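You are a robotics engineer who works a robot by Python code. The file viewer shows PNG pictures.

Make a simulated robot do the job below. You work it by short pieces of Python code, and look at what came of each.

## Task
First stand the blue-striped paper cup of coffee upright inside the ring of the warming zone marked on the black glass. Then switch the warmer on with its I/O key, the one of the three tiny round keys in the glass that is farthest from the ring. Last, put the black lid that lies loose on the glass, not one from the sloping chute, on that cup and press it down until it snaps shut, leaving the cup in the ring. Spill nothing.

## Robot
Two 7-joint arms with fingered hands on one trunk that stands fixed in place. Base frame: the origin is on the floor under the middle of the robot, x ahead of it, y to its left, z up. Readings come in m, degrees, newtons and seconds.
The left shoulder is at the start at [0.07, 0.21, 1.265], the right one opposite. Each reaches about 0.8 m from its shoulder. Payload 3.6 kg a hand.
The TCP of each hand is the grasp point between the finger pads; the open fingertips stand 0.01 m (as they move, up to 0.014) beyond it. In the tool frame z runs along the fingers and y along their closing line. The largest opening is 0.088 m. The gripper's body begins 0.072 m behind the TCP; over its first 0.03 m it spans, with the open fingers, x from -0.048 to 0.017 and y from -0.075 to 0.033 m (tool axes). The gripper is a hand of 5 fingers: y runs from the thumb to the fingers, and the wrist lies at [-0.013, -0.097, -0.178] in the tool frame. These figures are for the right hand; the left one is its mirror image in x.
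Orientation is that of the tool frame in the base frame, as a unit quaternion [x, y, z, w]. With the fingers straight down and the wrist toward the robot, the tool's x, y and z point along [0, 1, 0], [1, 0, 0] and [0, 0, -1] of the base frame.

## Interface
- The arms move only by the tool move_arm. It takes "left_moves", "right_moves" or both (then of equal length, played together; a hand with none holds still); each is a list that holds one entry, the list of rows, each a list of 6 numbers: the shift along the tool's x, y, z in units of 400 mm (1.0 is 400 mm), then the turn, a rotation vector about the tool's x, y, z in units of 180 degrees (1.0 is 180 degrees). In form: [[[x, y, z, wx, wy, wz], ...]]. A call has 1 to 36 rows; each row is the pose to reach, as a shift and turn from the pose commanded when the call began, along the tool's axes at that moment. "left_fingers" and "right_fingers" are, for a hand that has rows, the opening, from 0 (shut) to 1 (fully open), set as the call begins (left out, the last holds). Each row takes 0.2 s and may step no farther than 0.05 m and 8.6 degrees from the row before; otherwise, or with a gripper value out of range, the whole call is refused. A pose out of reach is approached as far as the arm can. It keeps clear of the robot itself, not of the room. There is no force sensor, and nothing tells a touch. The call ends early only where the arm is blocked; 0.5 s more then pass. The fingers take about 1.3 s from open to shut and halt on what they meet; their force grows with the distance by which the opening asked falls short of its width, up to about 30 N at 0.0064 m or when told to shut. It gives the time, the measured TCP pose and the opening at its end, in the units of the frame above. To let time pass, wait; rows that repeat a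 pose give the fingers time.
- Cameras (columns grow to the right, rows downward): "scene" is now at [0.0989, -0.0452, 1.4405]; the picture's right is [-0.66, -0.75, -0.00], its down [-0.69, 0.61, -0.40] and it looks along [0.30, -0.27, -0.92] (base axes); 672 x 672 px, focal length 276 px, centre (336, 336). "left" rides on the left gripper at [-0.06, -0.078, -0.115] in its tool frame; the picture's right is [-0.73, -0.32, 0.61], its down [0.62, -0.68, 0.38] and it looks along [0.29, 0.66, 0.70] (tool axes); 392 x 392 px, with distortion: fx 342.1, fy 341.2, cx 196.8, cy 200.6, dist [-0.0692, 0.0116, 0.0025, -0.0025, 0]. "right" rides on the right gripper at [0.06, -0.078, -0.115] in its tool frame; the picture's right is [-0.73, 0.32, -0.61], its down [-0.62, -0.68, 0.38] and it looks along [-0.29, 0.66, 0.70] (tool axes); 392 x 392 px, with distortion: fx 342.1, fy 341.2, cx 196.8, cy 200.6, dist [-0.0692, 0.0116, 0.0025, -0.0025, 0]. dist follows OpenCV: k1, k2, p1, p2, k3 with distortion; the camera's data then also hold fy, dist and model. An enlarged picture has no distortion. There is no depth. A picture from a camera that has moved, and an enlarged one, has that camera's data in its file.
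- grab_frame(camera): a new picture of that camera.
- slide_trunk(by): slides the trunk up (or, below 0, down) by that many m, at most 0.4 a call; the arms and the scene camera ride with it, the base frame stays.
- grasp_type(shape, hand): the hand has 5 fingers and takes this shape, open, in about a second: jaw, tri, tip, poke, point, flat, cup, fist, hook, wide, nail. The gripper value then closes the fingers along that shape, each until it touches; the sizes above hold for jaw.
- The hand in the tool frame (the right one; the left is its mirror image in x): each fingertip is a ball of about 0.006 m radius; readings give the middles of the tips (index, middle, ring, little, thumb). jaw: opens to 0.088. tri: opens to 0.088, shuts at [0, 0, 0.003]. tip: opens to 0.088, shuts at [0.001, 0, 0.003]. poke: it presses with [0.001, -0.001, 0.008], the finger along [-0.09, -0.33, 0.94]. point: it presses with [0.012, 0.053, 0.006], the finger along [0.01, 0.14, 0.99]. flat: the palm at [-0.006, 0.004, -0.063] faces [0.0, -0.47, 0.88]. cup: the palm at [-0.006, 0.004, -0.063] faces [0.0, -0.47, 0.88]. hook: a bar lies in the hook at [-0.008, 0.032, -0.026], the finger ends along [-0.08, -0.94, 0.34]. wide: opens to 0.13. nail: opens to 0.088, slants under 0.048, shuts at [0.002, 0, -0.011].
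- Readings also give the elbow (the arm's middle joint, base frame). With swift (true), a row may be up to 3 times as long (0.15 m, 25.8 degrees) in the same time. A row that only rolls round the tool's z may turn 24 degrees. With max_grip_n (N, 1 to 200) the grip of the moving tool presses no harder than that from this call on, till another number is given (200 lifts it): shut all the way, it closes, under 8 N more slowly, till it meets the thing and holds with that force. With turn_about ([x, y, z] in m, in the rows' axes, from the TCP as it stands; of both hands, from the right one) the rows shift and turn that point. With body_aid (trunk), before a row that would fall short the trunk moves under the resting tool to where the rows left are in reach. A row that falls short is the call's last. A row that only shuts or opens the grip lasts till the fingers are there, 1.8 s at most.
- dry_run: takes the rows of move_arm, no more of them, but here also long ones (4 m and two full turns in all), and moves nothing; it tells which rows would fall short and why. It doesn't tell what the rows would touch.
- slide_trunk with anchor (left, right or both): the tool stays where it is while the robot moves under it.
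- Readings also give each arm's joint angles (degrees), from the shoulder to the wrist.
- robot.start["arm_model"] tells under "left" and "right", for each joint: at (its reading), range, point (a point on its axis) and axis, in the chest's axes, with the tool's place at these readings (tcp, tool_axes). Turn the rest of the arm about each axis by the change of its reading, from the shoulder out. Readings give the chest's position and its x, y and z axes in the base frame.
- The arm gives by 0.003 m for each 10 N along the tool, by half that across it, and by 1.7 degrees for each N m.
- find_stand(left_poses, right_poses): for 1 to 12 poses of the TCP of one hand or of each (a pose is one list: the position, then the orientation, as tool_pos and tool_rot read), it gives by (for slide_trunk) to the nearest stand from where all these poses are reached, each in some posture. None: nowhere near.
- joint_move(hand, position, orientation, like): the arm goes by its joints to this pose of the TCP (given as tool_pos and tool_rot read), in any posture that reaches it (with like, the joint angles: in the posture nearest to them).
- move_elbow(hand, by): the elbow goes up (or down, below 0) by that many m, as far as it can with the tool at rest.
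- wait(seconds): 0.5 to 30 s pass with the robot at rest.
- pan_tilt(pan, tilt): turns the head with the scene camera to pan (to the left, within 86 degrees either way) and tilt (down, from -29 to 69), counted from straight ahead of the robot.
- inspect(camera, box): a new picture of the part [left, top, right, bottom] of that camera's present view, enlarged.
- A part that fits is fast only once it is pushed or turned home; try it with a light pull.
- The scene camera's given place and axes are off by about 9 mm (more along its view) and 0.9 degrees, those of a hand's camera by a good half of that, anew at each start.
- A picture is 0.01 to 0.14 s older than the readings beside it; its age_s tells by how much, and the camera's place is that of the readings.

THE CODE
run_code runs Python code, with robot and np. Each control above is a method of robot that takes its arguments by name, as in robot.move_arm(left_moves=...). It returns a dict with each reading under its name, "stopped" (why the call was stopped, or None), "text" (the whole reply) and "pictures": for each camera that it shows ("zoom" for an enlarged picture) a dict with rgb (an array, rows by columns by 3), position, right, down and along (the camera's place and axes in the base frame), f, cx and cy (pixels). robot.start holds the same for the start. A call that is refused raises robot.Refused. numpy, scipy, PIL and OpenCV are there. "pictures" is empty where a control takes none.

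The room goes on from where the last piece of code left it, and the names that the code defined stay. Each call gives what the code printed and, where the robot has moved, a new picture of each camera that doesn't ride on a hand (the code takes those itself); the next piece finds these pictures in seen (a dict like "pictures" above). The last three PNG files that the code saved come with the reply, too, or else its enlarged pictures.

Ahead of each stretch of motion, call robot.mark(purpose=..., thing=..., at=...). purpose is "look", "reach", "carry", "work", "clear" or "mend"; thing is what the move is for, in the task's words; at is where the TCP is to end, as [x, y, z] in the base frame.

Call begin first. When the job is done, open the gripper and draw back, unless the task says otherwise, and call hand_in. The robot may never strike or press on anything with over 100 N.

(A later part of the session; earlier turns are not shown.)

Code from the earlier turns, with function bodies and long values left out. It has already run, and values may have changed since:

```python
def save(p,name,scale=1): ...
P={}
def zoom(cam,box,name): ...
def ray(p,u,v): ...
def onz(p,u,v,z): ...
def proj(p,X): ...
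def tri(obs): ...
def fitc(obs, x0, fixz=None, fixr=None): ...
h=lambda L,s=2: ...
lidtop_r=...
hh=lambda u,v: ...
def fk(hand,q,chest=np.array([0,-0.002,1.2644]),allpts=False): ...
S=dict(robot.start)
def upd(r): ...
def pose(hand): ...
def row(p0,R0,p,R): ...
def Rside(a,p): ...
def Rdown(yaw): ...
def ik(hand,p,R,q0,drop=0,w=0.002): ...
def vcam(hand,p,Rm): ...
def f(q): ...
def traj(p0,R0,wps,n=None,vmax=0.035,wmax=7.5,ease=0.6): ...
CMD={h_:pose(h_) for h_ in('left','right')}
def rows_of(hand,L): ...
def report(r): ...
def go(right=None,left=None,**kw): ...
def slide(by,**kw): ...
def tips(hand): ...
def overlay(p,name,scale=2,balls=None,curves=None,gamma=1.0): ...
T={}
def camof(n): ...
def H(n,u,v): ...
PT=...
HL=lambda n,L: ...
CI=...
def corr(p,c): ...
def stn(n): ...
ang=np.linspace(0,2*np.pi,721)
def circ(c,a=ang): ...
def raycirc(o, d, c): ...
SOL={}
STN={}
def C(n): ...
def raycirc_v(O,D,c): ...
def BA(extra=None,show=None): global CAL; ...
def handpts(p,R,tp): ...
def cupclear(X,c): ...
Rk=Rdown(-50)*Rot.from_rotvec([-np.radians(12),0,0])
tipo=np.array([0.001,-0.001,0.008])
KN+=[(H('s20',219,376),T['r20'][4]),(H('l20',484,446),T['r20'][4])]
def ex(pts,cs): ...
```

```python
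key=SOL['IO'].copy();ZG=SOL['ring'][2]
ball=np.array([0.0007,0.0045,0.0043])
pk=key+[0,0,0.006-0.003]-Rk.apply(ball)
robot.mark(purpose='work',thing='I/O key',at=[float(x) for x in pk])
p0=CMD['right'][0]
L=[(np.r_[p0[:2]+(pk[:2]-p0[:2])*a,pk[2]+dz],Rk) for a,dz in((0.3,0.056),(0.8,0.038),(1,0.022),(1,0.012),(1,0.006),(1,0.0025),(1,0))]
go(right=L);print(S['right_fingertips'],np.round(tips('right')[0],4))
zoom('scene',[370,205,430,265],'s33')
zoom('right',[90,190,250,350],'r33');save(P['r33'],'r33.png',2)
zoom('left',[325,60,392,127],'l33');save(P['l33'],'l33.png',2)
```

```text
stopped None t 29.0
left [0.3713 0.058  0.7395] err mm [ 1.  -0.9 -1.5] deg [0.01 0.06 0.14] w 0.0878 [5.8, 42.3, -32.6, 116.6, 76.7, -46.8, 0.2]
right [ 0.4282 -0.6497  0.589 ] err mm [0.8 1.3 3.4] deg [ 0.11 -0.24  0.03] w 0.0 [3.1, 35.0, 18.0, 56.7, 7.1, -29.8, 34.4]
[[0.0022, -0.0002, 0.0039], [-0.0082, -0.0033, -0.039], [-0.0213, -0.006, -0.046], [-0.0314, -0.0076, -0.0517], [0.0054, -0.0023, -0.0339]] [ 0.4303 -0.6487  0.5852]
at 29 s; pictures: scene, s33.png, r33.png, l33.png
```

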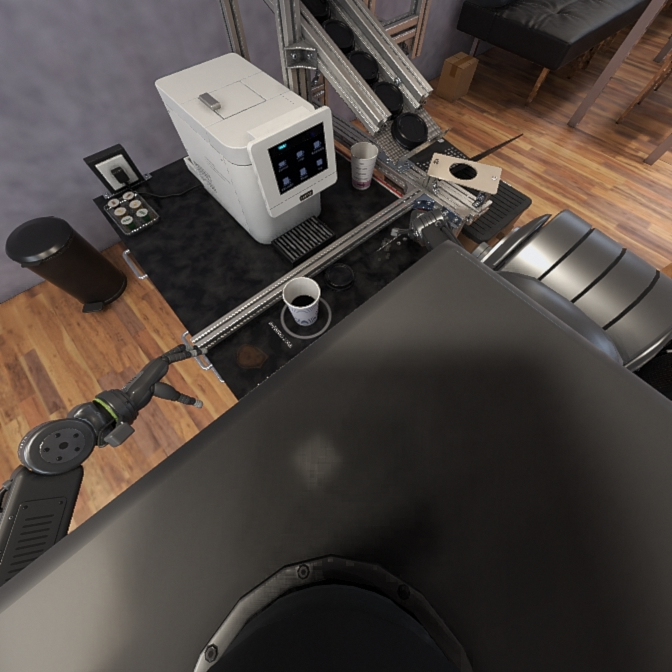

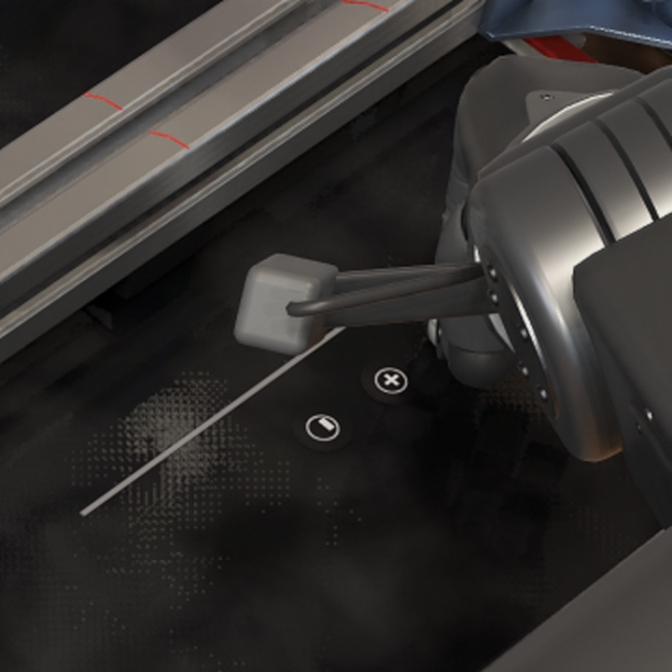

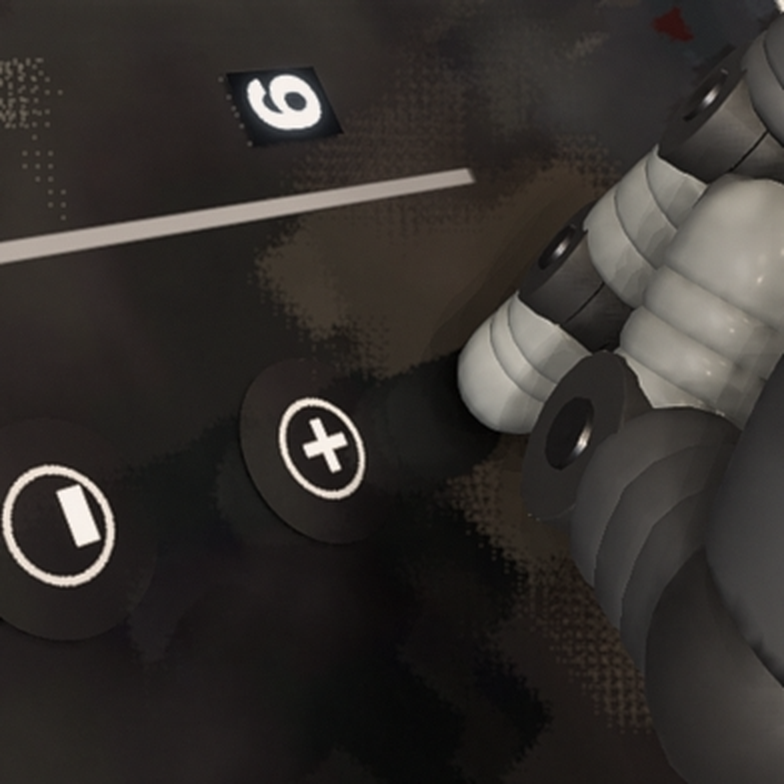

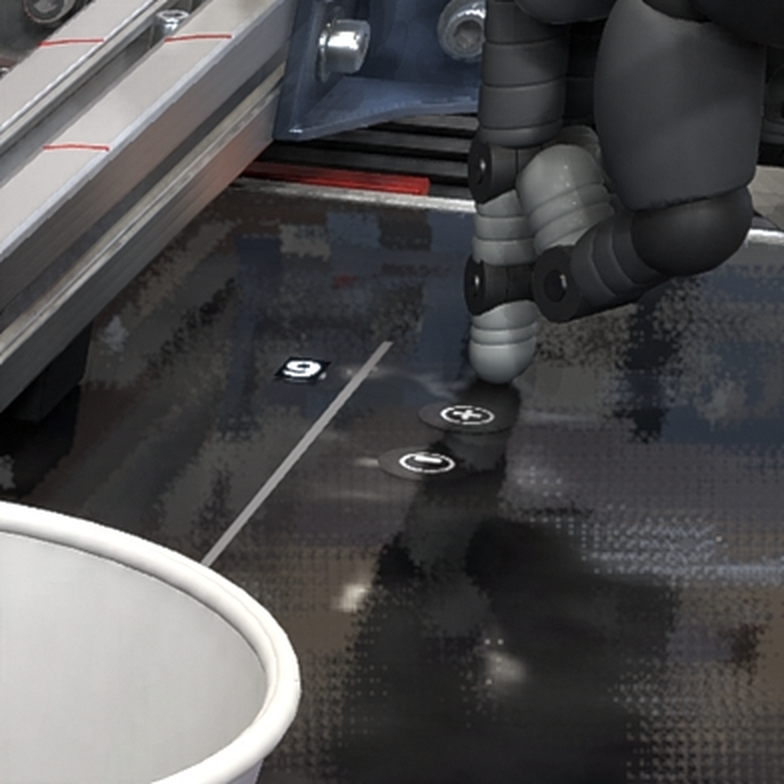

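```python
lc=SOL['lidbase']
def prof(n,u,v):
    # point on the near meridian: intersect the ray with vertical plane through lid axis facing the ray
    o,d=ray(C(n),*H(n,u,v)[1:]);hd=d[:2]/np.linalg.norm(d[:2]);t=((lc[:2]-o[:2])@hd)/np.linalg.norm(d[:2]);X=o+d*t
    return round(float(np.cross(hd,X[:2]-lc[:2])),4),round(float(X[2]-ZG),4)
for u,v in((44,420),(47,400),(60,365),(78,340),(88,325),(92,305),(672,352),(672,372),(684,385),(698,420),(700,440)): print((u,v),prof('l12',u,v))
top=[(C('r3'),lidtop_r),(C('s13'),[(320,158),(220,184),(150,246),(129,310),(150,385),(220,445),(310,465),(410,444),(480,390),(508,318),(485,245),(410,180)]),(C('l12'),h([(92,320),(130,262),(230,222),(370,208),(520,230),(620,276),(672,350),(640,405),(540,442),(400,452),(250,432),(140,385)]))]
print('top',fitc(top,[0.453,-0.37,0.598,0.04]))
foot=[(C('r3'),h([(108,310),(130,400),(200,490),(320,570),(470,607),(580,595),(660,545)])),(C('s13'),[(135,395),(200,470),(310,503),(410,485),(490,420)]),(C('l12'),h([(80,400),(130,470),(250,520),(400,535),(550,515),(650,462)]))]
print('wall foot',fitc(foot,[0.453,-0.37,0.586,0.042]))
for n,u,v in(('s13',0,283),('s13',250,112),('s13',0,313),('s13',200,172),('s13',440,8),('s13',0,218),('s13',310,0)):
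    print(n,u,v,[np.round(onz(C(n),u,v,z),4) for z in(0.591,0.631)])
print('screen corner',tri([(C('s10'),273,219),(C('l10'),*hh(398,62))]),tri([(C('s10'),306,196),(C('l10'),*hh(484,25))]))
print(onz(C('s10'),250,146,0.90),onz(C('s10'),250,146,0.87))
overlay(C('l12'),'l12o',2,None,[circ([lc[0],lc[1],ZG+0.0192,0.0402],ang[::15]),circ([lc[0],lc[1],ZG+0.007,0.042],ang[::15]),circ(lc,ang[::15])],gamma=0.5)
```

```text
(44, 420) (0.0468, 0.0008)
(47, 400) (0.0467, 0.0042)
(60, 365) (0.0452, 0.0102)
(78, 340) (0.0429, 0.0144)
(88, 325) (0.0417, 0.0169)
(92, 305) (0.0414, 0.0202)
(672, 352) (-0.0406, 0.0197)
(672, 372) (-0.0411, 0.0166)
(684, 385) (-0.0431, 0.0148)
(698, 420) (-0.0459, 0.0097)
(700, 440) (-0.0467, 0.0066)
top (array([ 0.4529, -0.3703,  0.5982,  0.0404]), 0.00048)
wall foot (array([ 0.4535, -0.3705,  0.5861,  0.0424]), 0.00055)
s13 0 283 [array([ 0.5071, -0.3261,  0.591 ]), array([ 0.4821, -0.3087,  0.631 ])]
s13 250 112 [array([ 0.5065, -0.3979,  0.591 ]), array([ 0.4816, -0.3762,  0.631 ])]
s13 0 313 [array([ 0.5009, -0.321 ,  0.591 ]), array([ 0.4763, -0.3039,  0.631 ])]
s13 200 172 [array([ 0.5012, -0.3786,  0.591 ]), array([ 0.4766, -0.3581,  0.631 ])]
s13 440 8 [array([ 0.5006, -0.4498,  0.591 ]), array([ 0.476 , -0.4249,  0.631 ])]
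s13 0 218 [array([ 0.5206, -0.3372,  0.591 ]), array([ 0.4948, -0.3191,  0.631 ])]
s13 310 0 [array([ 0.5216, -0.4291,  0.591 ]), array([ 0.4957, -0.4055,  0.631 ])]
screen corner (array([ 0.59831349, -0.27483571,  0.76066997]), [np.float64(0.004485570768346399), np.float64(0.004485570768346245)]) (array([ 0.59205461, -0.37796827,  0.77070836]), [np.float64(0.00016127823167763145), np.float64(0.0001612782316777015)])
[ 0.64548225 -0.29110397  0.9       ] [ 0.69233697 -0.31257667  0.87      ]
at 29 s; pictures: l12o.png
```

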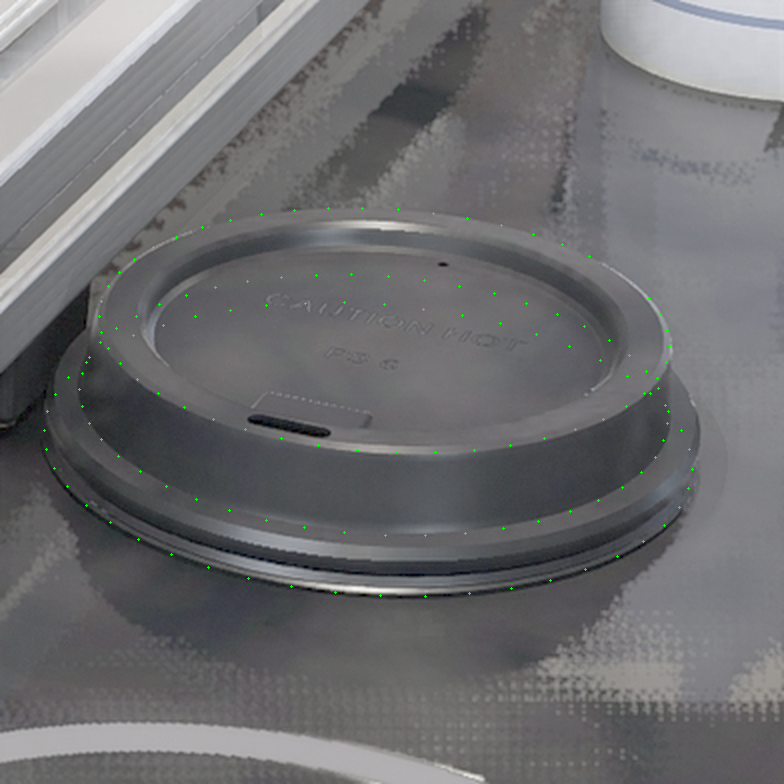

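```python
lc=SOL['lidbase'].copy();c2=SOL['rim2'].copy()
Rl_=Rdown(-76)
def lidtcp(c,z,R): return np.r_[c[:2],z]-R.apply([-0.004,0,0])
for up in(0.04,0.07,0.10):
  for yaw in(-70,-45,-20):
    seq=[(pk+[0,0,up],Rk),(lidtcp(lc,0.635,Rl_),Rl_),(lidtcp(lc,0.596,Rl_),Rl_),(lidtcp(lc,0.72,Rl_)+[-0.02,0.03,0],Rdown((-76*2+yaw)/3)),(lidtcp(c2,0.725,Rdown(yaw)),Rdown(yaw)),(lidtcp(c2,0.70,Rdown(yaw)),Rdown(yaw))]
    q=np.array(S['right_joint angles']);o=[]
    for p,R in seq:
        q,e1,e2=ik('right',p,R,q,0.18-up);o.append((int(q[1]),int(q[3]),int(q[5]),round(e1,3)))
    d=robot.dry_run(right_moves=[[row(*CMD['right'],p-[0,0,up],R) for p,R in seq]])
    print(up,yaw,o,d['text'].split('\n')[0][:150])
```

```text
0.04 -70 [(35, 55, -29, np.float64(0.0)), (2, 86, -78, np.float64(0.0)), (2, 77, -72, np.float64(0.0)), (-20, 107, -78, np.float64(0.0)), (-20, 112, -78, np.float64(0.012)), (-20, 107, -78, np.float64(0.008))] every row is in reach
0.04 -45 [(35, 55, -29, np.float64(0.0)), (2, 86, -78, np.float64(0.0)), (2, 77, -72, np.float64(0.0)), (-16, 109, -78, np.float64(0.0)), (-20, 117, -76, np.float64(0.0)), (-20, 113, -72, np.float64(0.0))] every row is in reach
0.04 -20 [(35, 55, -29, np.float64(0.0)), (2, 86, -78, np.float64(0.0)), (2, 77, -72, np.float64(0.0)), (-11, 111, -78, np.float64(0.0)), (-7, 122, -76, np.float64(0.0)), (-7, 118, -71, np.float64(0.0))] every row is in reach
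0.07 -70 [(35, 55, -29, np.float64(0.0)), (2, 80, -74, np.float64(0.0)), (2, 70, -67, np.float64(0.0)), (-14, 102, -78, np.float64(0.0)), (-20, 106, -78, np.float64(0.007)), (-20, 101, -78, np.float64(0.002))] every row is in reach
0.07 -45 [(35, 55, -29, np.float64(0.0)), (2, 80, -74, np.float64(0.0)), (2, 70, -67, np.float64(0.0)), (-8, 105, -78, np.float64(0.0)), (-13, 113, -76, np.float64(0.0)), (-12, 108, -72, np.float64(0.0))] every row is in reach
0.07 -20 [(35, 55, -29, np.float64(0.0)), (2, 80, -74, np.float64(0.0)), (2, 70, -67, np.float64(0.0)), (-1, 107, -78, np.float64(0.0)), (3, 117, -73, np.float64(0.0)), (3, 113, -68, np.float64(0.0))] every row is in reach
0.1 -70 [(35, 55, -29, np.float64(0.0)), (3, 72, -69, np.float64(0.0)), (3, 60, -62, np.float64(0.0)), (-8, 97, -78, np.float64(0.0)), (-20, 100, -78, np.float64(0.001)), (-20, 95, -76, np.float64(0.0))] every row is in reach
0.1 -45 [(35, 55, -29, np.float64(0.0)), (3, 72, -69, np.float64(0.0)), (3, 60, -62, np.float64(0.0)), (0, 99, -78, np.float64(0.0)), (-4, 107, -76, np.float64(0.0)), (-3, 103, -72, np.float64(0.0))] every row is in reach
0.1 -20 [(35, 55, -29, np.float64(0.0)), (3, 72, -69, np.float64(0.0)), (3, 60, -62, np.float64(0.0)), (8, 101, -78, np.float64(0.0)), (14, 112, -70, np.float64(0.0)), (13, 107, -65, np.float64(0.0))] every row is in reach
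at 29 s; pictures: scene
```

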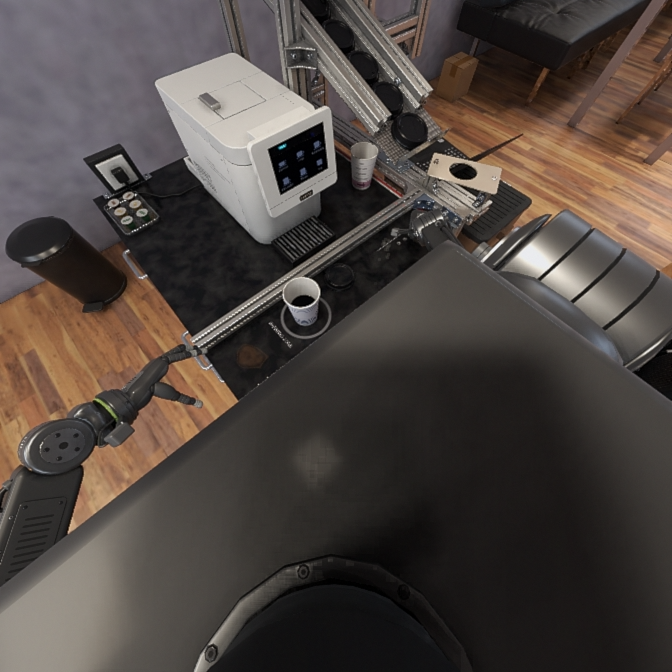

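```python
robot.mark(purpose='clear',thing='I/O key',at=[float(x) for x in pk+[0,0,0.09]])
slide(0.09)
zoom('right',[10,245,140,375],'r40');save(P['r40'],'r40.png',2)
phl=lidtcp(lc,0.63,Rl_)
L=traj(*CMD['right'],[(phl,Rl_)],n=10,ease=0.9)
d=robot.dry_run(right_moves=[rows_of('right',L)]);print(d['text'])
if 'every row is in reach' in d['text']:
    robot.mark(purpose='reach',thing='loose black lid',at=[float(x) for x in lidtcp(lc,0.596,Rl_)])
    go(right=L)
    r=upd(robot.grasp_type(shape='wide',hand='right'));report(r);print(S['right_fingertips'],S['right_elbow'])
    T['r41']=tips('right')
    lidcurves=lambda c,z:[circ([c[0],c[1],z+0.0192,0.0404],ang[::15]),circ([c[0],c[1],z,0.0467],ang[::15])]
    P['r41']=robot.grab_frame(camera='right')['pictures']['right'];overlay(C('r41'),'r41',2,T['r41'],lidcurves(lc,ZG),gamma=0.7)
    P['l41']=robot.grab_frame(camera='left')['pictures']['left'];save(P['l41'],'l41.png',2)
```

```text
stopped None t 30.6
left [0.3708 0.0576 0.829 ] err mm [0. 0. 0.] deg [0. 0. 0.] w 0.0878 [5.7, 42.1, -32.4, 116.7, 76.6, -46.9, 0.3]
right [ 0.4274 -0.6481  0.6732] err mm [0. 0. 0.] deg [0. 0. 0.] w 0.0 [3.1, 35.4, 17.0, 56.2, 7.1, -29.6, 35.5]
[0.0011, -0.0007, 1.1751]
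every row is in reach
right fingertips at the last pose, as now bent (base frame): [[0.46, -0.367, 0.631], [0.449, -0.37, 0.671], [0.436, -0.37, 0.678], [0.425, -0.371, 0.684], [0.462, -0.366, 0.666]]
stopped None t 33.9
left [0.3701 0.0585 0.8306] err mm [-0.7  0.9  1.6] deg [0. 0. 0.] w 0.0878 [5.6, 42.2, -32.4, 116.7, 76.6, -46.9, 0.2]
right [ 0.4577 -0.3706  0.6317] err mm [ 0.9 -1.5  1.7] deg [-0.01  0.11  0.25] w 0.0 [7.5, 5.8, 5.2, 74.4, -31.3, -71.6, 77.7]
stopped None t 34.8
left [0.3701 0.0585 0.8306] err mm [-0.7  0.9  1.6] deg [0. 0. 0.] w 0.0878 [5.6, 42.2, -32.4, 116.7, 76.6, -46.9, 0.2]
right [ 0.4582 -0.3698  0.6322] err mm [ 1.4 -0.7  2.2] deg [-0.01  0.11  0.25] w 0.1152 [7.6, 5.8, 5.2, 74.4, -31.3, -71.6, 77.6]
[[0.0037, 0.0679, -0.0076], [-0.0095, 0.0688, -0.0099], [-0.0227, 0.0658, -0.011], [-0.0384, 0.0574, -0.023], [-0.0008, -0.0662, -0.008]] [0.139, -0.2441, 0.8778]
r41 490.6 334.1 21.0
r41 527.9 358.2 20.7
r41 558.8 392.1 20.6
r41 623.2 430.5 21.6
r41 319.2 860.8 38.0
at 35 s; pictures: scene, r40.png, r41.png, l41.png
```

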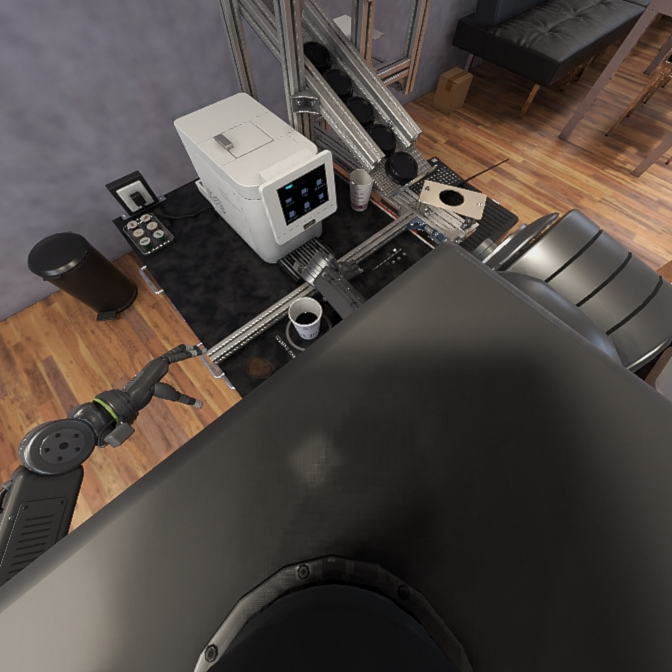

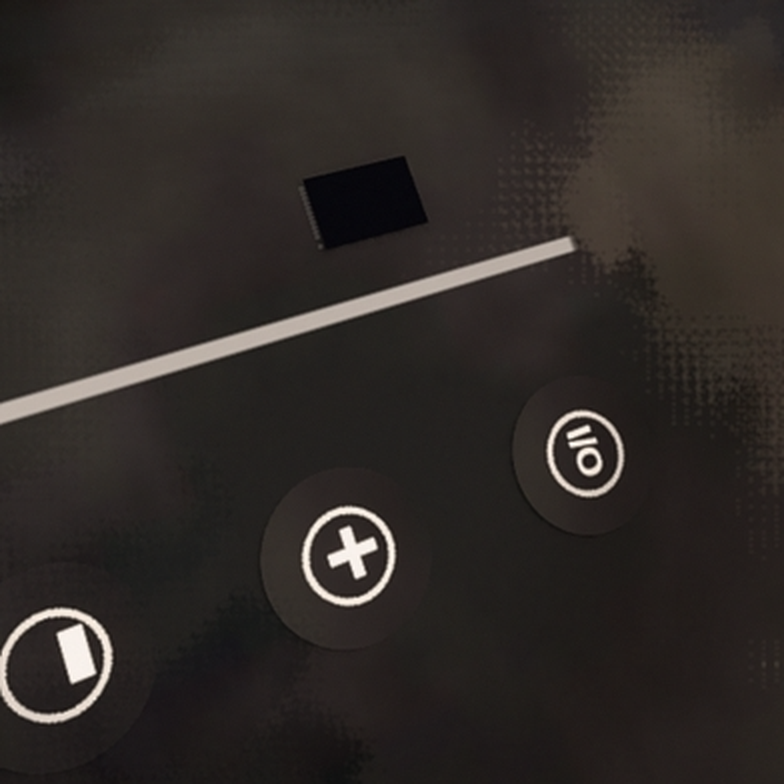

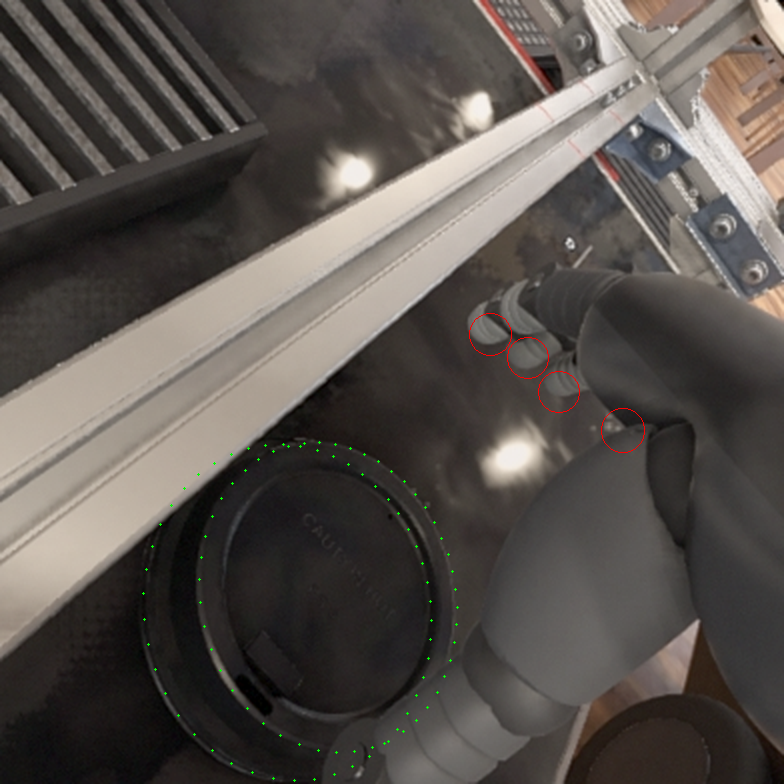

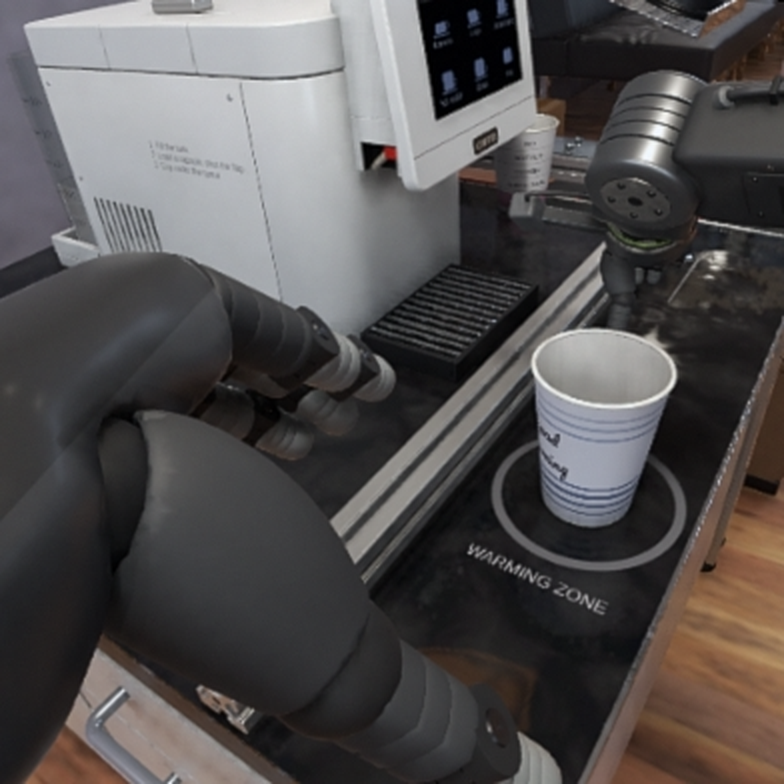

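```python
zoom('scene',[372,232,418,278],'s41')
zoom('right',[60,200,250,390],'r42');overlay(P['r42'],'r42',2,gamma=0.6)
zoom('right',[255,95,315,155],'r43');save(P['r43'],'r43.png',2)
zoom('left',[235,150,385,300],'l42');zoom('scene',[270,283,340,353],'s42')
```

```text
at 35 s; pictures: r43.png, l42.png, s42.png
```

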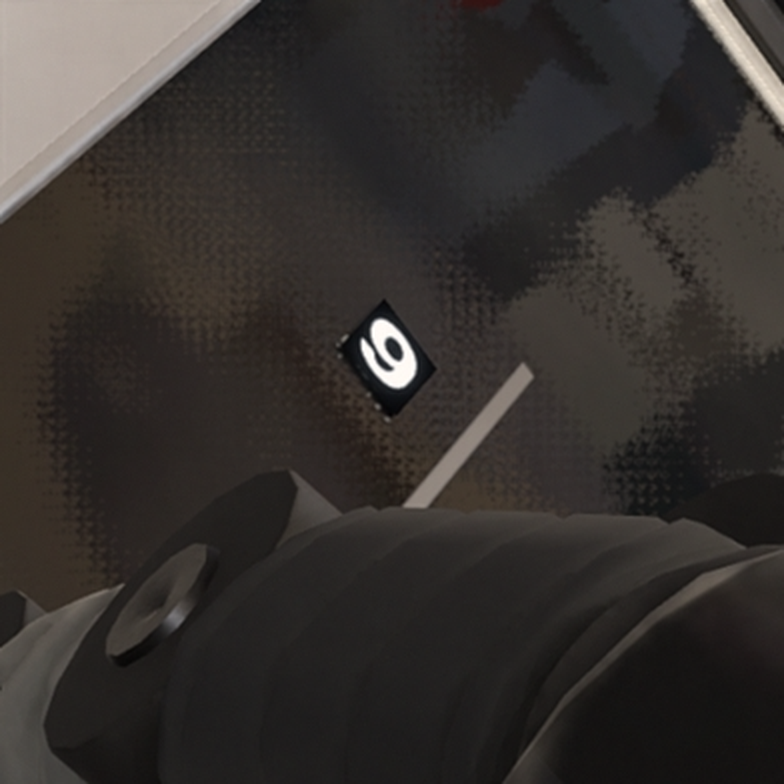

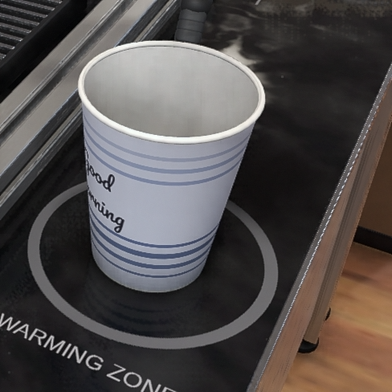

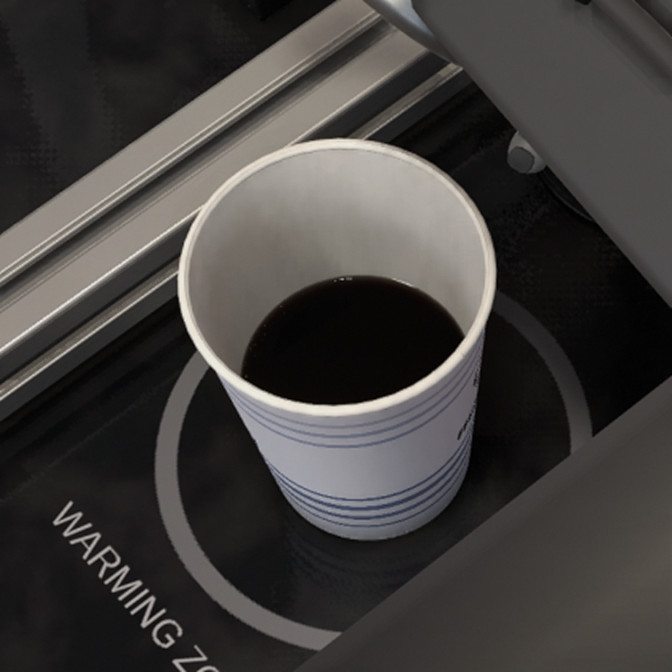

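View /workdir/runs/start0/r42.png

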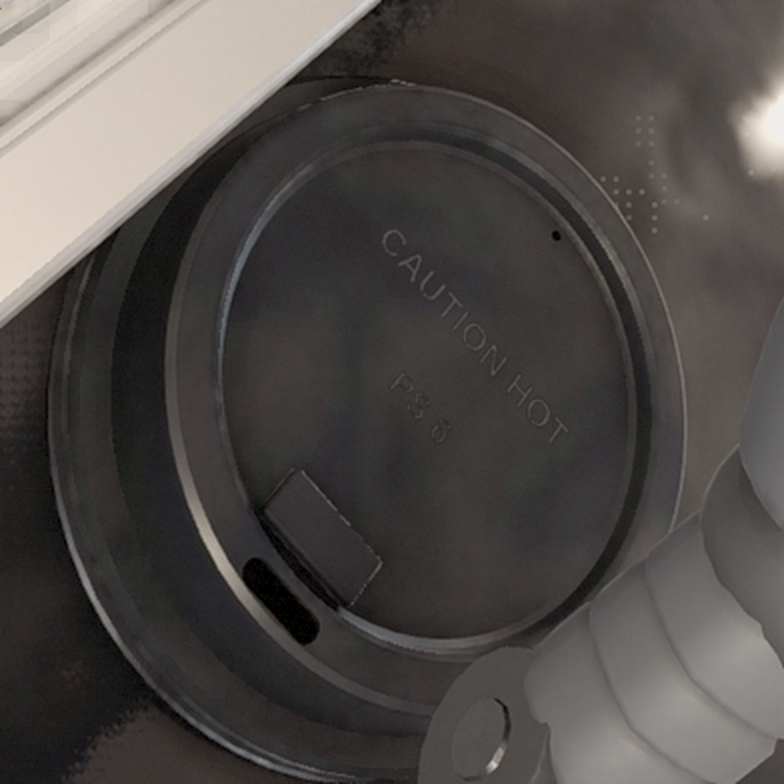

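```python
PT['vent']+=[H('r42',556,236)];PT['sip']+=[H('r42',281,601)]
PT['digit']+=[H('r43',388,354),H('r40',364,201),H('r33',283,102)]
PT['lineend']+=[H('r43',529,369),H('r40',573,243),H('r33',471,176)]
PT['IO']+=[H('r40',585,453)];PT['plus']+=[H('r40',348.5,556),H('r33',322,448)];PT['minus']+=[H('r40',55,665),H('r33',59,525)]
CI['lidbase'][2].extend(HL('r42',[(62,310),(47,420),(60,520),(110,635),(190,725),(290,777)]))
CI['lidtop']=([0.453,-0.37,0.598,0.0404],0,[('r3',u,v) for u,v in lidtop_r]+HL('s13',top[1][1])+[('l12',u,v) for u,v in top[2][1]]+HL('r42',[(410,84),(500,110),(590,178),(660,290),(687,420),(680,500),(320,100),(220,178),(172,300),(168,410),(205,530),(280,640),(380,700)]))
CI['rim2'][2].extend(HL('s42',[(340,138),(260,156),(200,208),(178,282),(200,353),(260,403),(335,417),(410,398),(470,350),(496,278),(475,205),(415,155)])+[('l42',u,v) for u,v in[(77,87),(95,57),(130,44),(170,41),(220,51),(255,73),(266,97),(250,126),(210,142),(170,143),(120,131),(88,109)]])
CI['ring'][2].extend([('l42',u,v) for u,v in[(28,248),(45,295),(100,338),(160,351),(225,338),(265,305),(278,265),(260,222)]]+HL('s42',[(155,470),(178,560),(240,622),(320,651),(185,365)]))
def ex(pts,cs): return np.r_[(cs['rim2'][2:]-cs['rim'][2:])/0.0003,(cs['foot2'][:2]-cs['rim2'][:2])/0.0003,(cs['foot2'][2:]-cs['foot'][2:])/0.0003,(cs['lidtop'][:2]-cs['lidbase'][:2])/0.0002]
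BA(ex,['IO','ring','rim2','foot2','lidbase','lidtop','sip'])
print({k:np.round(v*1000,1) for k,v in STN.items() if k[0]=='r'})
```

```text
cost 45.5 590
[[ 0.9  11.6   6.4   0.52  0.03 -0.34]
 [-2.9  -3.4  -9.3   0.08 -0.17 -0.02]
 [-2.6  -2.3   0.6   0.07 -0.59  0.11]]
IO [ 0.4318 -0.6548  0.5792] [0.7 0.8 0.7]
ring [ 0.4205 -0.2179  0.5792  0.0696] [0.6 0.6 0.7 0.2]
rim2 [ 0.4213 -0.2175  0.6932  0.0427] [0.6 0.7 0.6 0.2]
foot2 [ 0.4213 -0.2175  0.579   0.0315] [0.7 0.7 0.8 0.5]
lidbase [ 0.4534 -0.3702  0.5791  0.0469] [0.6 0.7 0.8 0.3]
lidtop [ 0.4534 -0.3702  0.5979  0.0403] [0.6 0.7 0.7 0.2]
sip [ 0.4533 -0.3331  0.5986] [0.6 0.7 0.8]
[]
{('r', np.float64(0.105), np.float64(-0.488), np.float64(1.006)): array([ 0. ,  0.1, -0.3, -0.4, -0.2,  0.2]), ('r', np.float64(0.228), np.float64(-0.53), np.float64(0.767)): array([-0.1, -1. ,  0.1,  2.6,  0.2,  0.3]), ('r', np.float64(0.412), np.float64(-0.539), np.float64(0.744)): array([-0.3,  0.1, -0.1, -0.4, -0.8,  0.4]), ('r', np.float64(0.41), np.float64(-0.534), np.float64(0.771)): array([ 0.1,  0.4, -0. , -1.5,  0.1, -0.5]), ('r', np.float64(0.41), np.float64(-0.533), np.float64(0.684)): array([ 0.2,  0.2,  0.1, -0.6,  0.3, -0.2]), ('r', np.float64(0.498), np.float64(-0.279), np.float64(0.745)): array([ 0. , -0.1,  0.1,  0.8,  0. , -0.3])}
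at 35 s; pictures: none, as the robot has not moved
```

```python
lc=SOL['lidbase'].copy();ZG=SOL['ring'][2]
pgl=lidtcp(lc,0.5942,Rl_)+[-0.0005,0.0003,0]
robot.mark(purpose='reach',thing='loose black lid',at=[float(x) for x in pgl])
go(right=traj(*CMD['right'],[(pgl,Rl_)],n=6,ease=1.0),right_fingers=0.8)
print(S['right_fingertips']);T['r44']=tips('right');print(np.round(T['r44']-np.r_[lc[:2],ZG],4))
P['r44']=robot.grab_frame(camera='right')['pictures']['right'];overlay(C('r44'),'r44',2,T['r44'],lidcurves(lc,ZG),gamma=0.7)
zoom('left',[255,70,385,200],'l44');save(P['l44'],'l44.png',2)
```

```text
stopped None t 36.8
left [0.3701 0.0585 0.8306] err mm [-0.7  0.9  1.6] deg [0. 0. 0.] w 0.0878 [5.6, 42.2, -32.4, 116.7, 76.6, -46.9, 0.2]
right [ 0.4586 -0.3693  0.5965] err mm [ 1.8 -0.4  2.3] deg [-0.14  0.21  0.25] w 0.1052 [9.7, 5.7, 4.8, 64.5, -33.3, -65.1, 82.4]
[[0.0053, 0.0574, -0.0033], [-0.0083, 0.058, -0.0004], [-0.0234, 0.0585, -0.0039], [-0.0364, 0.0558, -0.0225], [-0.0005, -0.0585, -0.0031]]
[[ 0.0244 -0.0535  0.0207]
 [ 0.0114 -0.0574  0.0179]
 [-0.0031 -0.0616  0.0214]
 [-0.0163 -0.0621  0.0401]
 [-0.0097  0.0574  0.0204]]
r44 464.3 354.1 21.4
r44 490.9 387.2 20.8
r44 534.8 413.6 20.5
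r44 613.4 424.2 21.7
r44 314.8 797.4 35.0
at 37 s; pictures: scene, r44.png, l44.png
```

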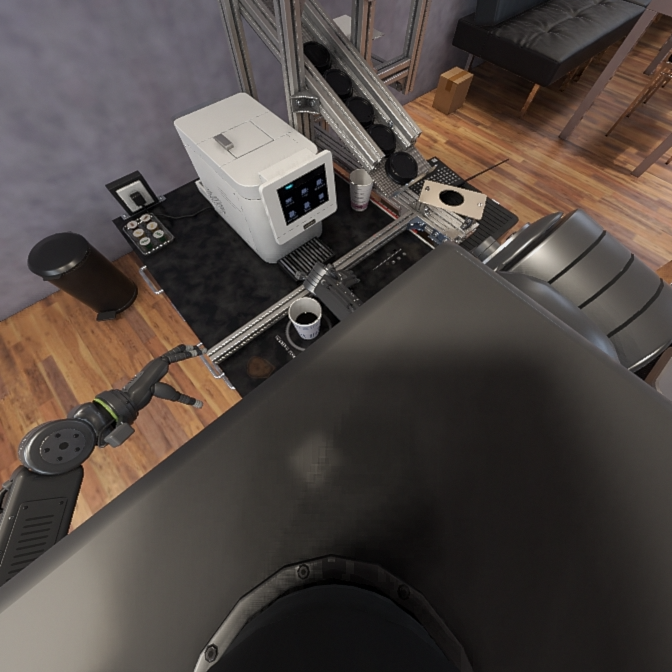

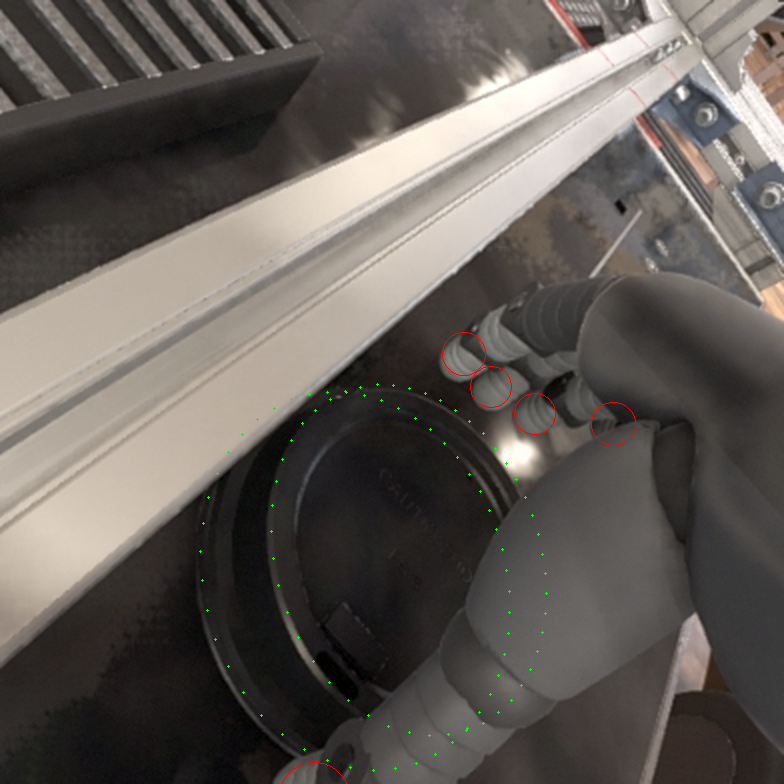

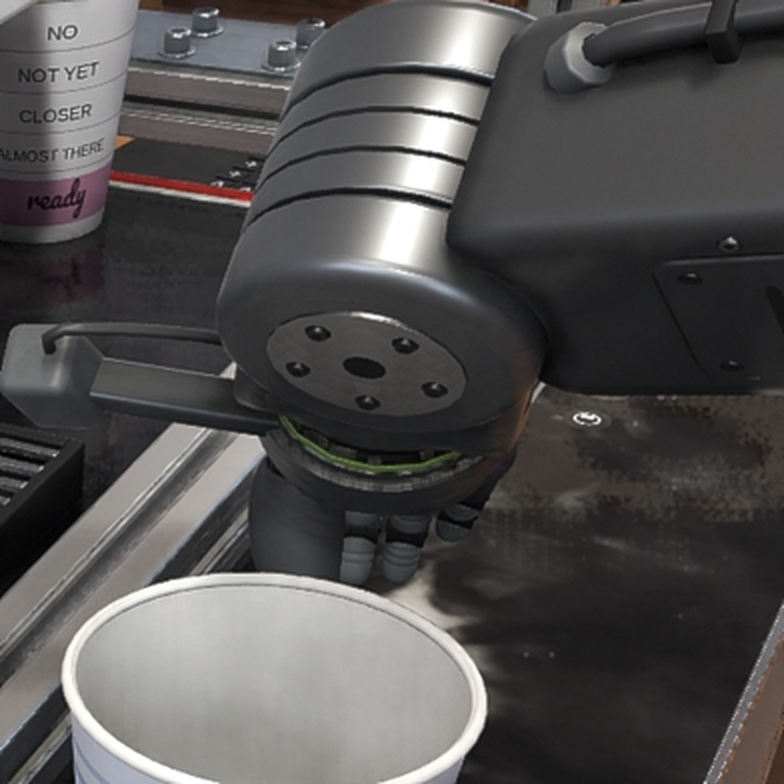

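```python
go(right=[(pgl+[-0.0012,0,-0.001],Rl_)],right_fingers=0.0,max_grip_n=6)
print(S['right_fingertips']);T['r45']=tips('right');print(np.round(T['r45']-np.r_[lc[:2],ZG],4))
zoom('right',[85,160,315,390],'r45');overlay(C('r45'),'r45',2,T['r45'],lidcurves(lc,ZG),gamma=0.6)
```

```text
stopped None t 37.6
left [0.3701 0.0585 0.8306] err mm [-0.7  0.9  1.6] deg [0. 0. 0.] w 0.0878 [5.6, 42.2, -32.4, 116.7, 76.6, -46.9, 0.2]
right [ 0.4576 -0.3707  0.5948] err mm [ 2.  -1.8  1.6] deg [-0.01  0.11  0.25] w 0.0886 [9.5, 5.7, 4.8, 64.5, -33.3, -65.0, 82.5]
[[0.0045, 0.0479, 0.0036], [-0.0088, 0.0469, 0.003], [-0.0233, 0.0482, 0.0003], [-0.0374, 0.0476, -0.0157], [0.0004, -0.0487, 0.0013]]
[[ 0.0203 -0.0459  0.012 ]
 [ 0.0072 -0.0482  0.0126]
 [-0.0066 -0.053   0.0154]
 [-0.0203 -0.0559  0.0314]
 [-0.0074  0.0468  0.0144]]
r45 455.2 119.7 35.4
r45 510.5 170.8 34.9
r45 580.4 211.0 34.3
r45 705.6 232.0 35.6
r45 256.0 705.8 52.9
at 38 s; pictures: scene, r45.png
```

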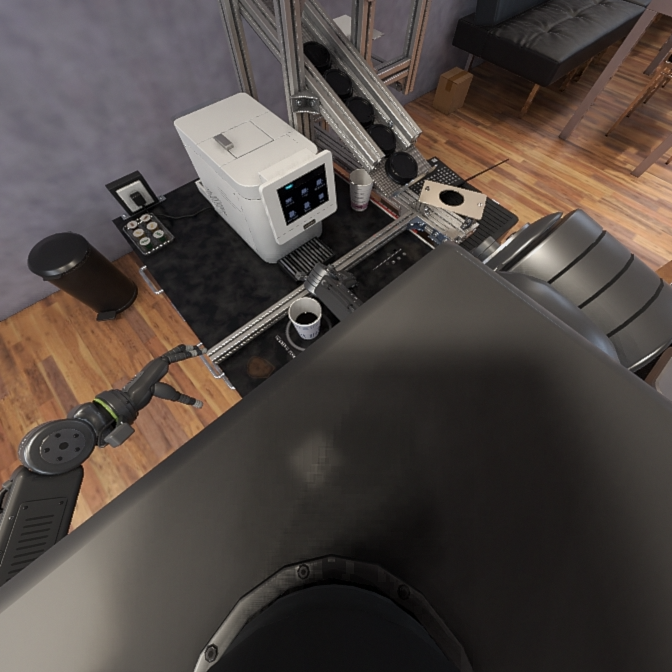

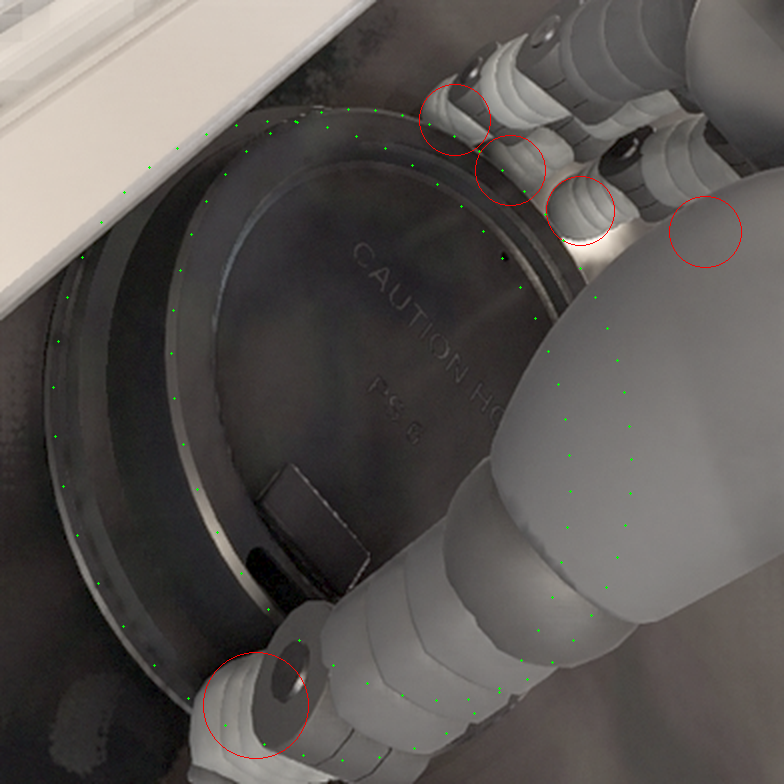

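```python
go(right=[CMD['right']],right_fingers=0.0,max_grip_n=6)
print(S['right_fingertips']);T['r46']=tips('right');print(np.round(T['r46']-np.r_[lc[:2],ZG],4))
zoom('right',[85,160,315,390],'r46');overlay(C('r46'),'r46',2,T['r46'],lidcurves(lc,ZG),gamma=0.6)
```

```text
stopped None t 38.5
left [0.3699 0.0588 0.8307] err mm [-0.9  1.2  1.7] deg [0. 0. 0.] w 0.0878 [5.6, 42.1, -32.4, 116.7, 76.6, -46.9, 0.1]
right [ 0.4556 -0.3688  0.5961] err mm [-0.   0.1  2.9] deg [-0.23 -0.03  0.25] w 0.0785 [9.5, 5.7, 4.8, 64.6, -33.4, -65.1, 82.5]
[[0.0051, 0.0448, 0.0042], [-0.0099, 0.0447, 0.0026], [-0.0239, 0.0401, 0.0004], [-0.0345, 0.0382, -0.0117], [0.0005, -0.0479, 0.0026]]
[[ 0.0181 -0.0408  0.0129]
 [ 0.0036 -0.0444  0.0145]
 [-0.0111 -0.0434  0.0167]
 [-0.0219 -0.0441  0.0288]
 [-0.0091  0.0479  0.0142]]
r46 453.5 145.1 36.1
r46 522.2 197.2 35.5
r46 581.9 262.8 35.6
r46 677.7 287.6 36.9
r46 260.3 728.9 53.2
at 38 s; pictures: scene, r46.png
```

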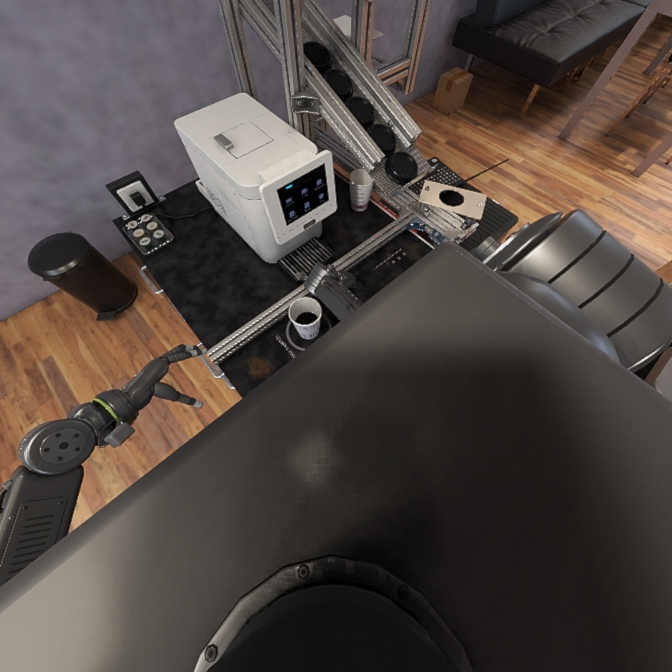

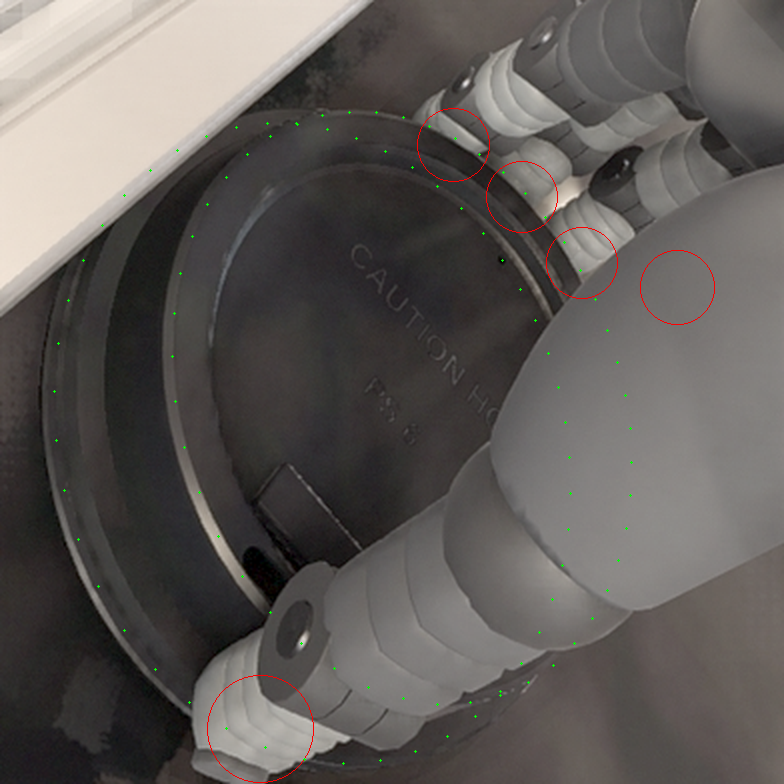

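```python
c2=SOL['rim2'].copy()
Rc=Rdown(-38)
p0=CMD['right'][0]
lid_tool=Rl_.inv().apply(np.r_[lc[:2]+[0.0003,0.0008],ZG]-(p0+[0.0005,0,0.0015]));print(lid_tool)
ZR=c2[2]+0.0016
phc=np.r_[c2[:2],ZR+0.009]-Rc.apply(lid_tool);print(phc)
wps=[(p0+[-0.013,0,0.006],Rl_),(p0+[-0.024,0.008,0.05],Rdown(-71)),(np.array([0.427,-0.335,phc[2]+0.002]),Rdown(-58)),(np.array([0.425,-0.27,phc[2]+0.012]),Rdown(-46)),(phc,Rc)]
L0=[(p0+[-0.005,0,0.002],Rl_),(p0+[-0.012,0,0.006],Rl_)]
L=L0+traj(*L0[-1],wps[1:],n=14,ease=0.7)
for p,R in L:
    b=p+R.apply(lid_tool);print(np.round(b,3),round(cupclear(circ(np.r_[b,0.0469],ang[::10]),c2),3),round(cupclear(handpts(p,R,S['right_fingertips']),c2),3))
d=robot.dry_run(right_moves=[rows_of('right',L)]);print(d['text'])
if 'every row is in reach' in d['text']:
    robot.mark(purpose='carry',thing='loose black lid',at=[float(x) for x in phc-[0,0,0.011]])
    go(right=L);print(S['right_fingertips'])
    p1,R1=pose('right');b=p1+R1.apply(lid_tool);print(b)
    cv=lidcurves(b,b[2])+[circ(c2,ang[::15])]
    zoom('right',[70,140,320,390],'r50');overlay(C('r50'),'r50',2,None,[],gamma=0.6)
    zoom('left',[255,125,350,220],'l50');overlay(C('l50'),'l50',2,None,[],gamma=0.7)
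    zoom('scene',[270,275,340,345],'s50')
```

```text
[-0.0024236  -0.00012227  0.01554087]
[ 0.42285472 -0.21564983  0.71930863]
[ 0.448 -0.369  0.58 ] 0.076 0.05
[ 0.441 -0.369  0.584] 0.075 0.046
[ 0.439 -0.368  0.591] 0.073 0.047
[ 0.435 -0.366  0.603] 0.069 0.05
[ 0.431 -0.364  0.619] 0.065 0.059
[ 0.428 -0.359  0.638] 0.058 0.058
[ 0.427 -0.354  0.663] 0.051 0.052
[ 0.426 -0.347  0.688] 0.041 0.043
[ 0.425 -0.338  0.705] 0.031 0.042
[ 0.424 -0.321  0.711] 0.02 0.036
[ 0.424 -0.296  0.714] 0.019 0.032
[ 0.423 -0.272  0.716] 0.021 0.034
[ 0.423 -0.253  0.714] 0.019 0.032
[ 0.422 -0.237  0.711] 0.015 0.028
[ 0.422 -0.225  0.707] 0.012 0.023
[ 0.421 -0.217  0.704] 0.009 0.02
every row is in reach
right fingertips at the last pose, as now bent (base frame): [[0.461, -0.24, 0.717], [0.453, -0.253, 0.718], [0.441, -0.26, 0.721], [0.432, -0.268, 0.732], [0.386, -0.188, 0.719]]
stopped None t 42.3
left [0.3701 0.0588 0.8306] err mm [-0.7  1.2  1.6] deg [0. 0. 0.] w 0.0878 [5.7, 42.1, -32.4, 116.7, 76.6, -46.9, 0.2]
right [ 0.424  -0.2177  0.7204] err mm [ 1.1 -2.1  1.1] deg [ 0.05 -0.1   0.21] w 0.0796 [-8.7, 3.7, -10.6, 111.0, -25.9, -77.1, 49.7]
[[0.005, 0.0427, 0.0037], [-0.0101, 0.0443, 0.0031], [-0.0231, 0.0393, -0.0004], [-0.036, 0.0369, -0.0111], [-0.001, -0.0471, 0.0021]]
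[ 0.42244611 -0.21952661  0.7048547 ]
at 42 s; pictures: scene, r50.png, l50.png, s50.png
```

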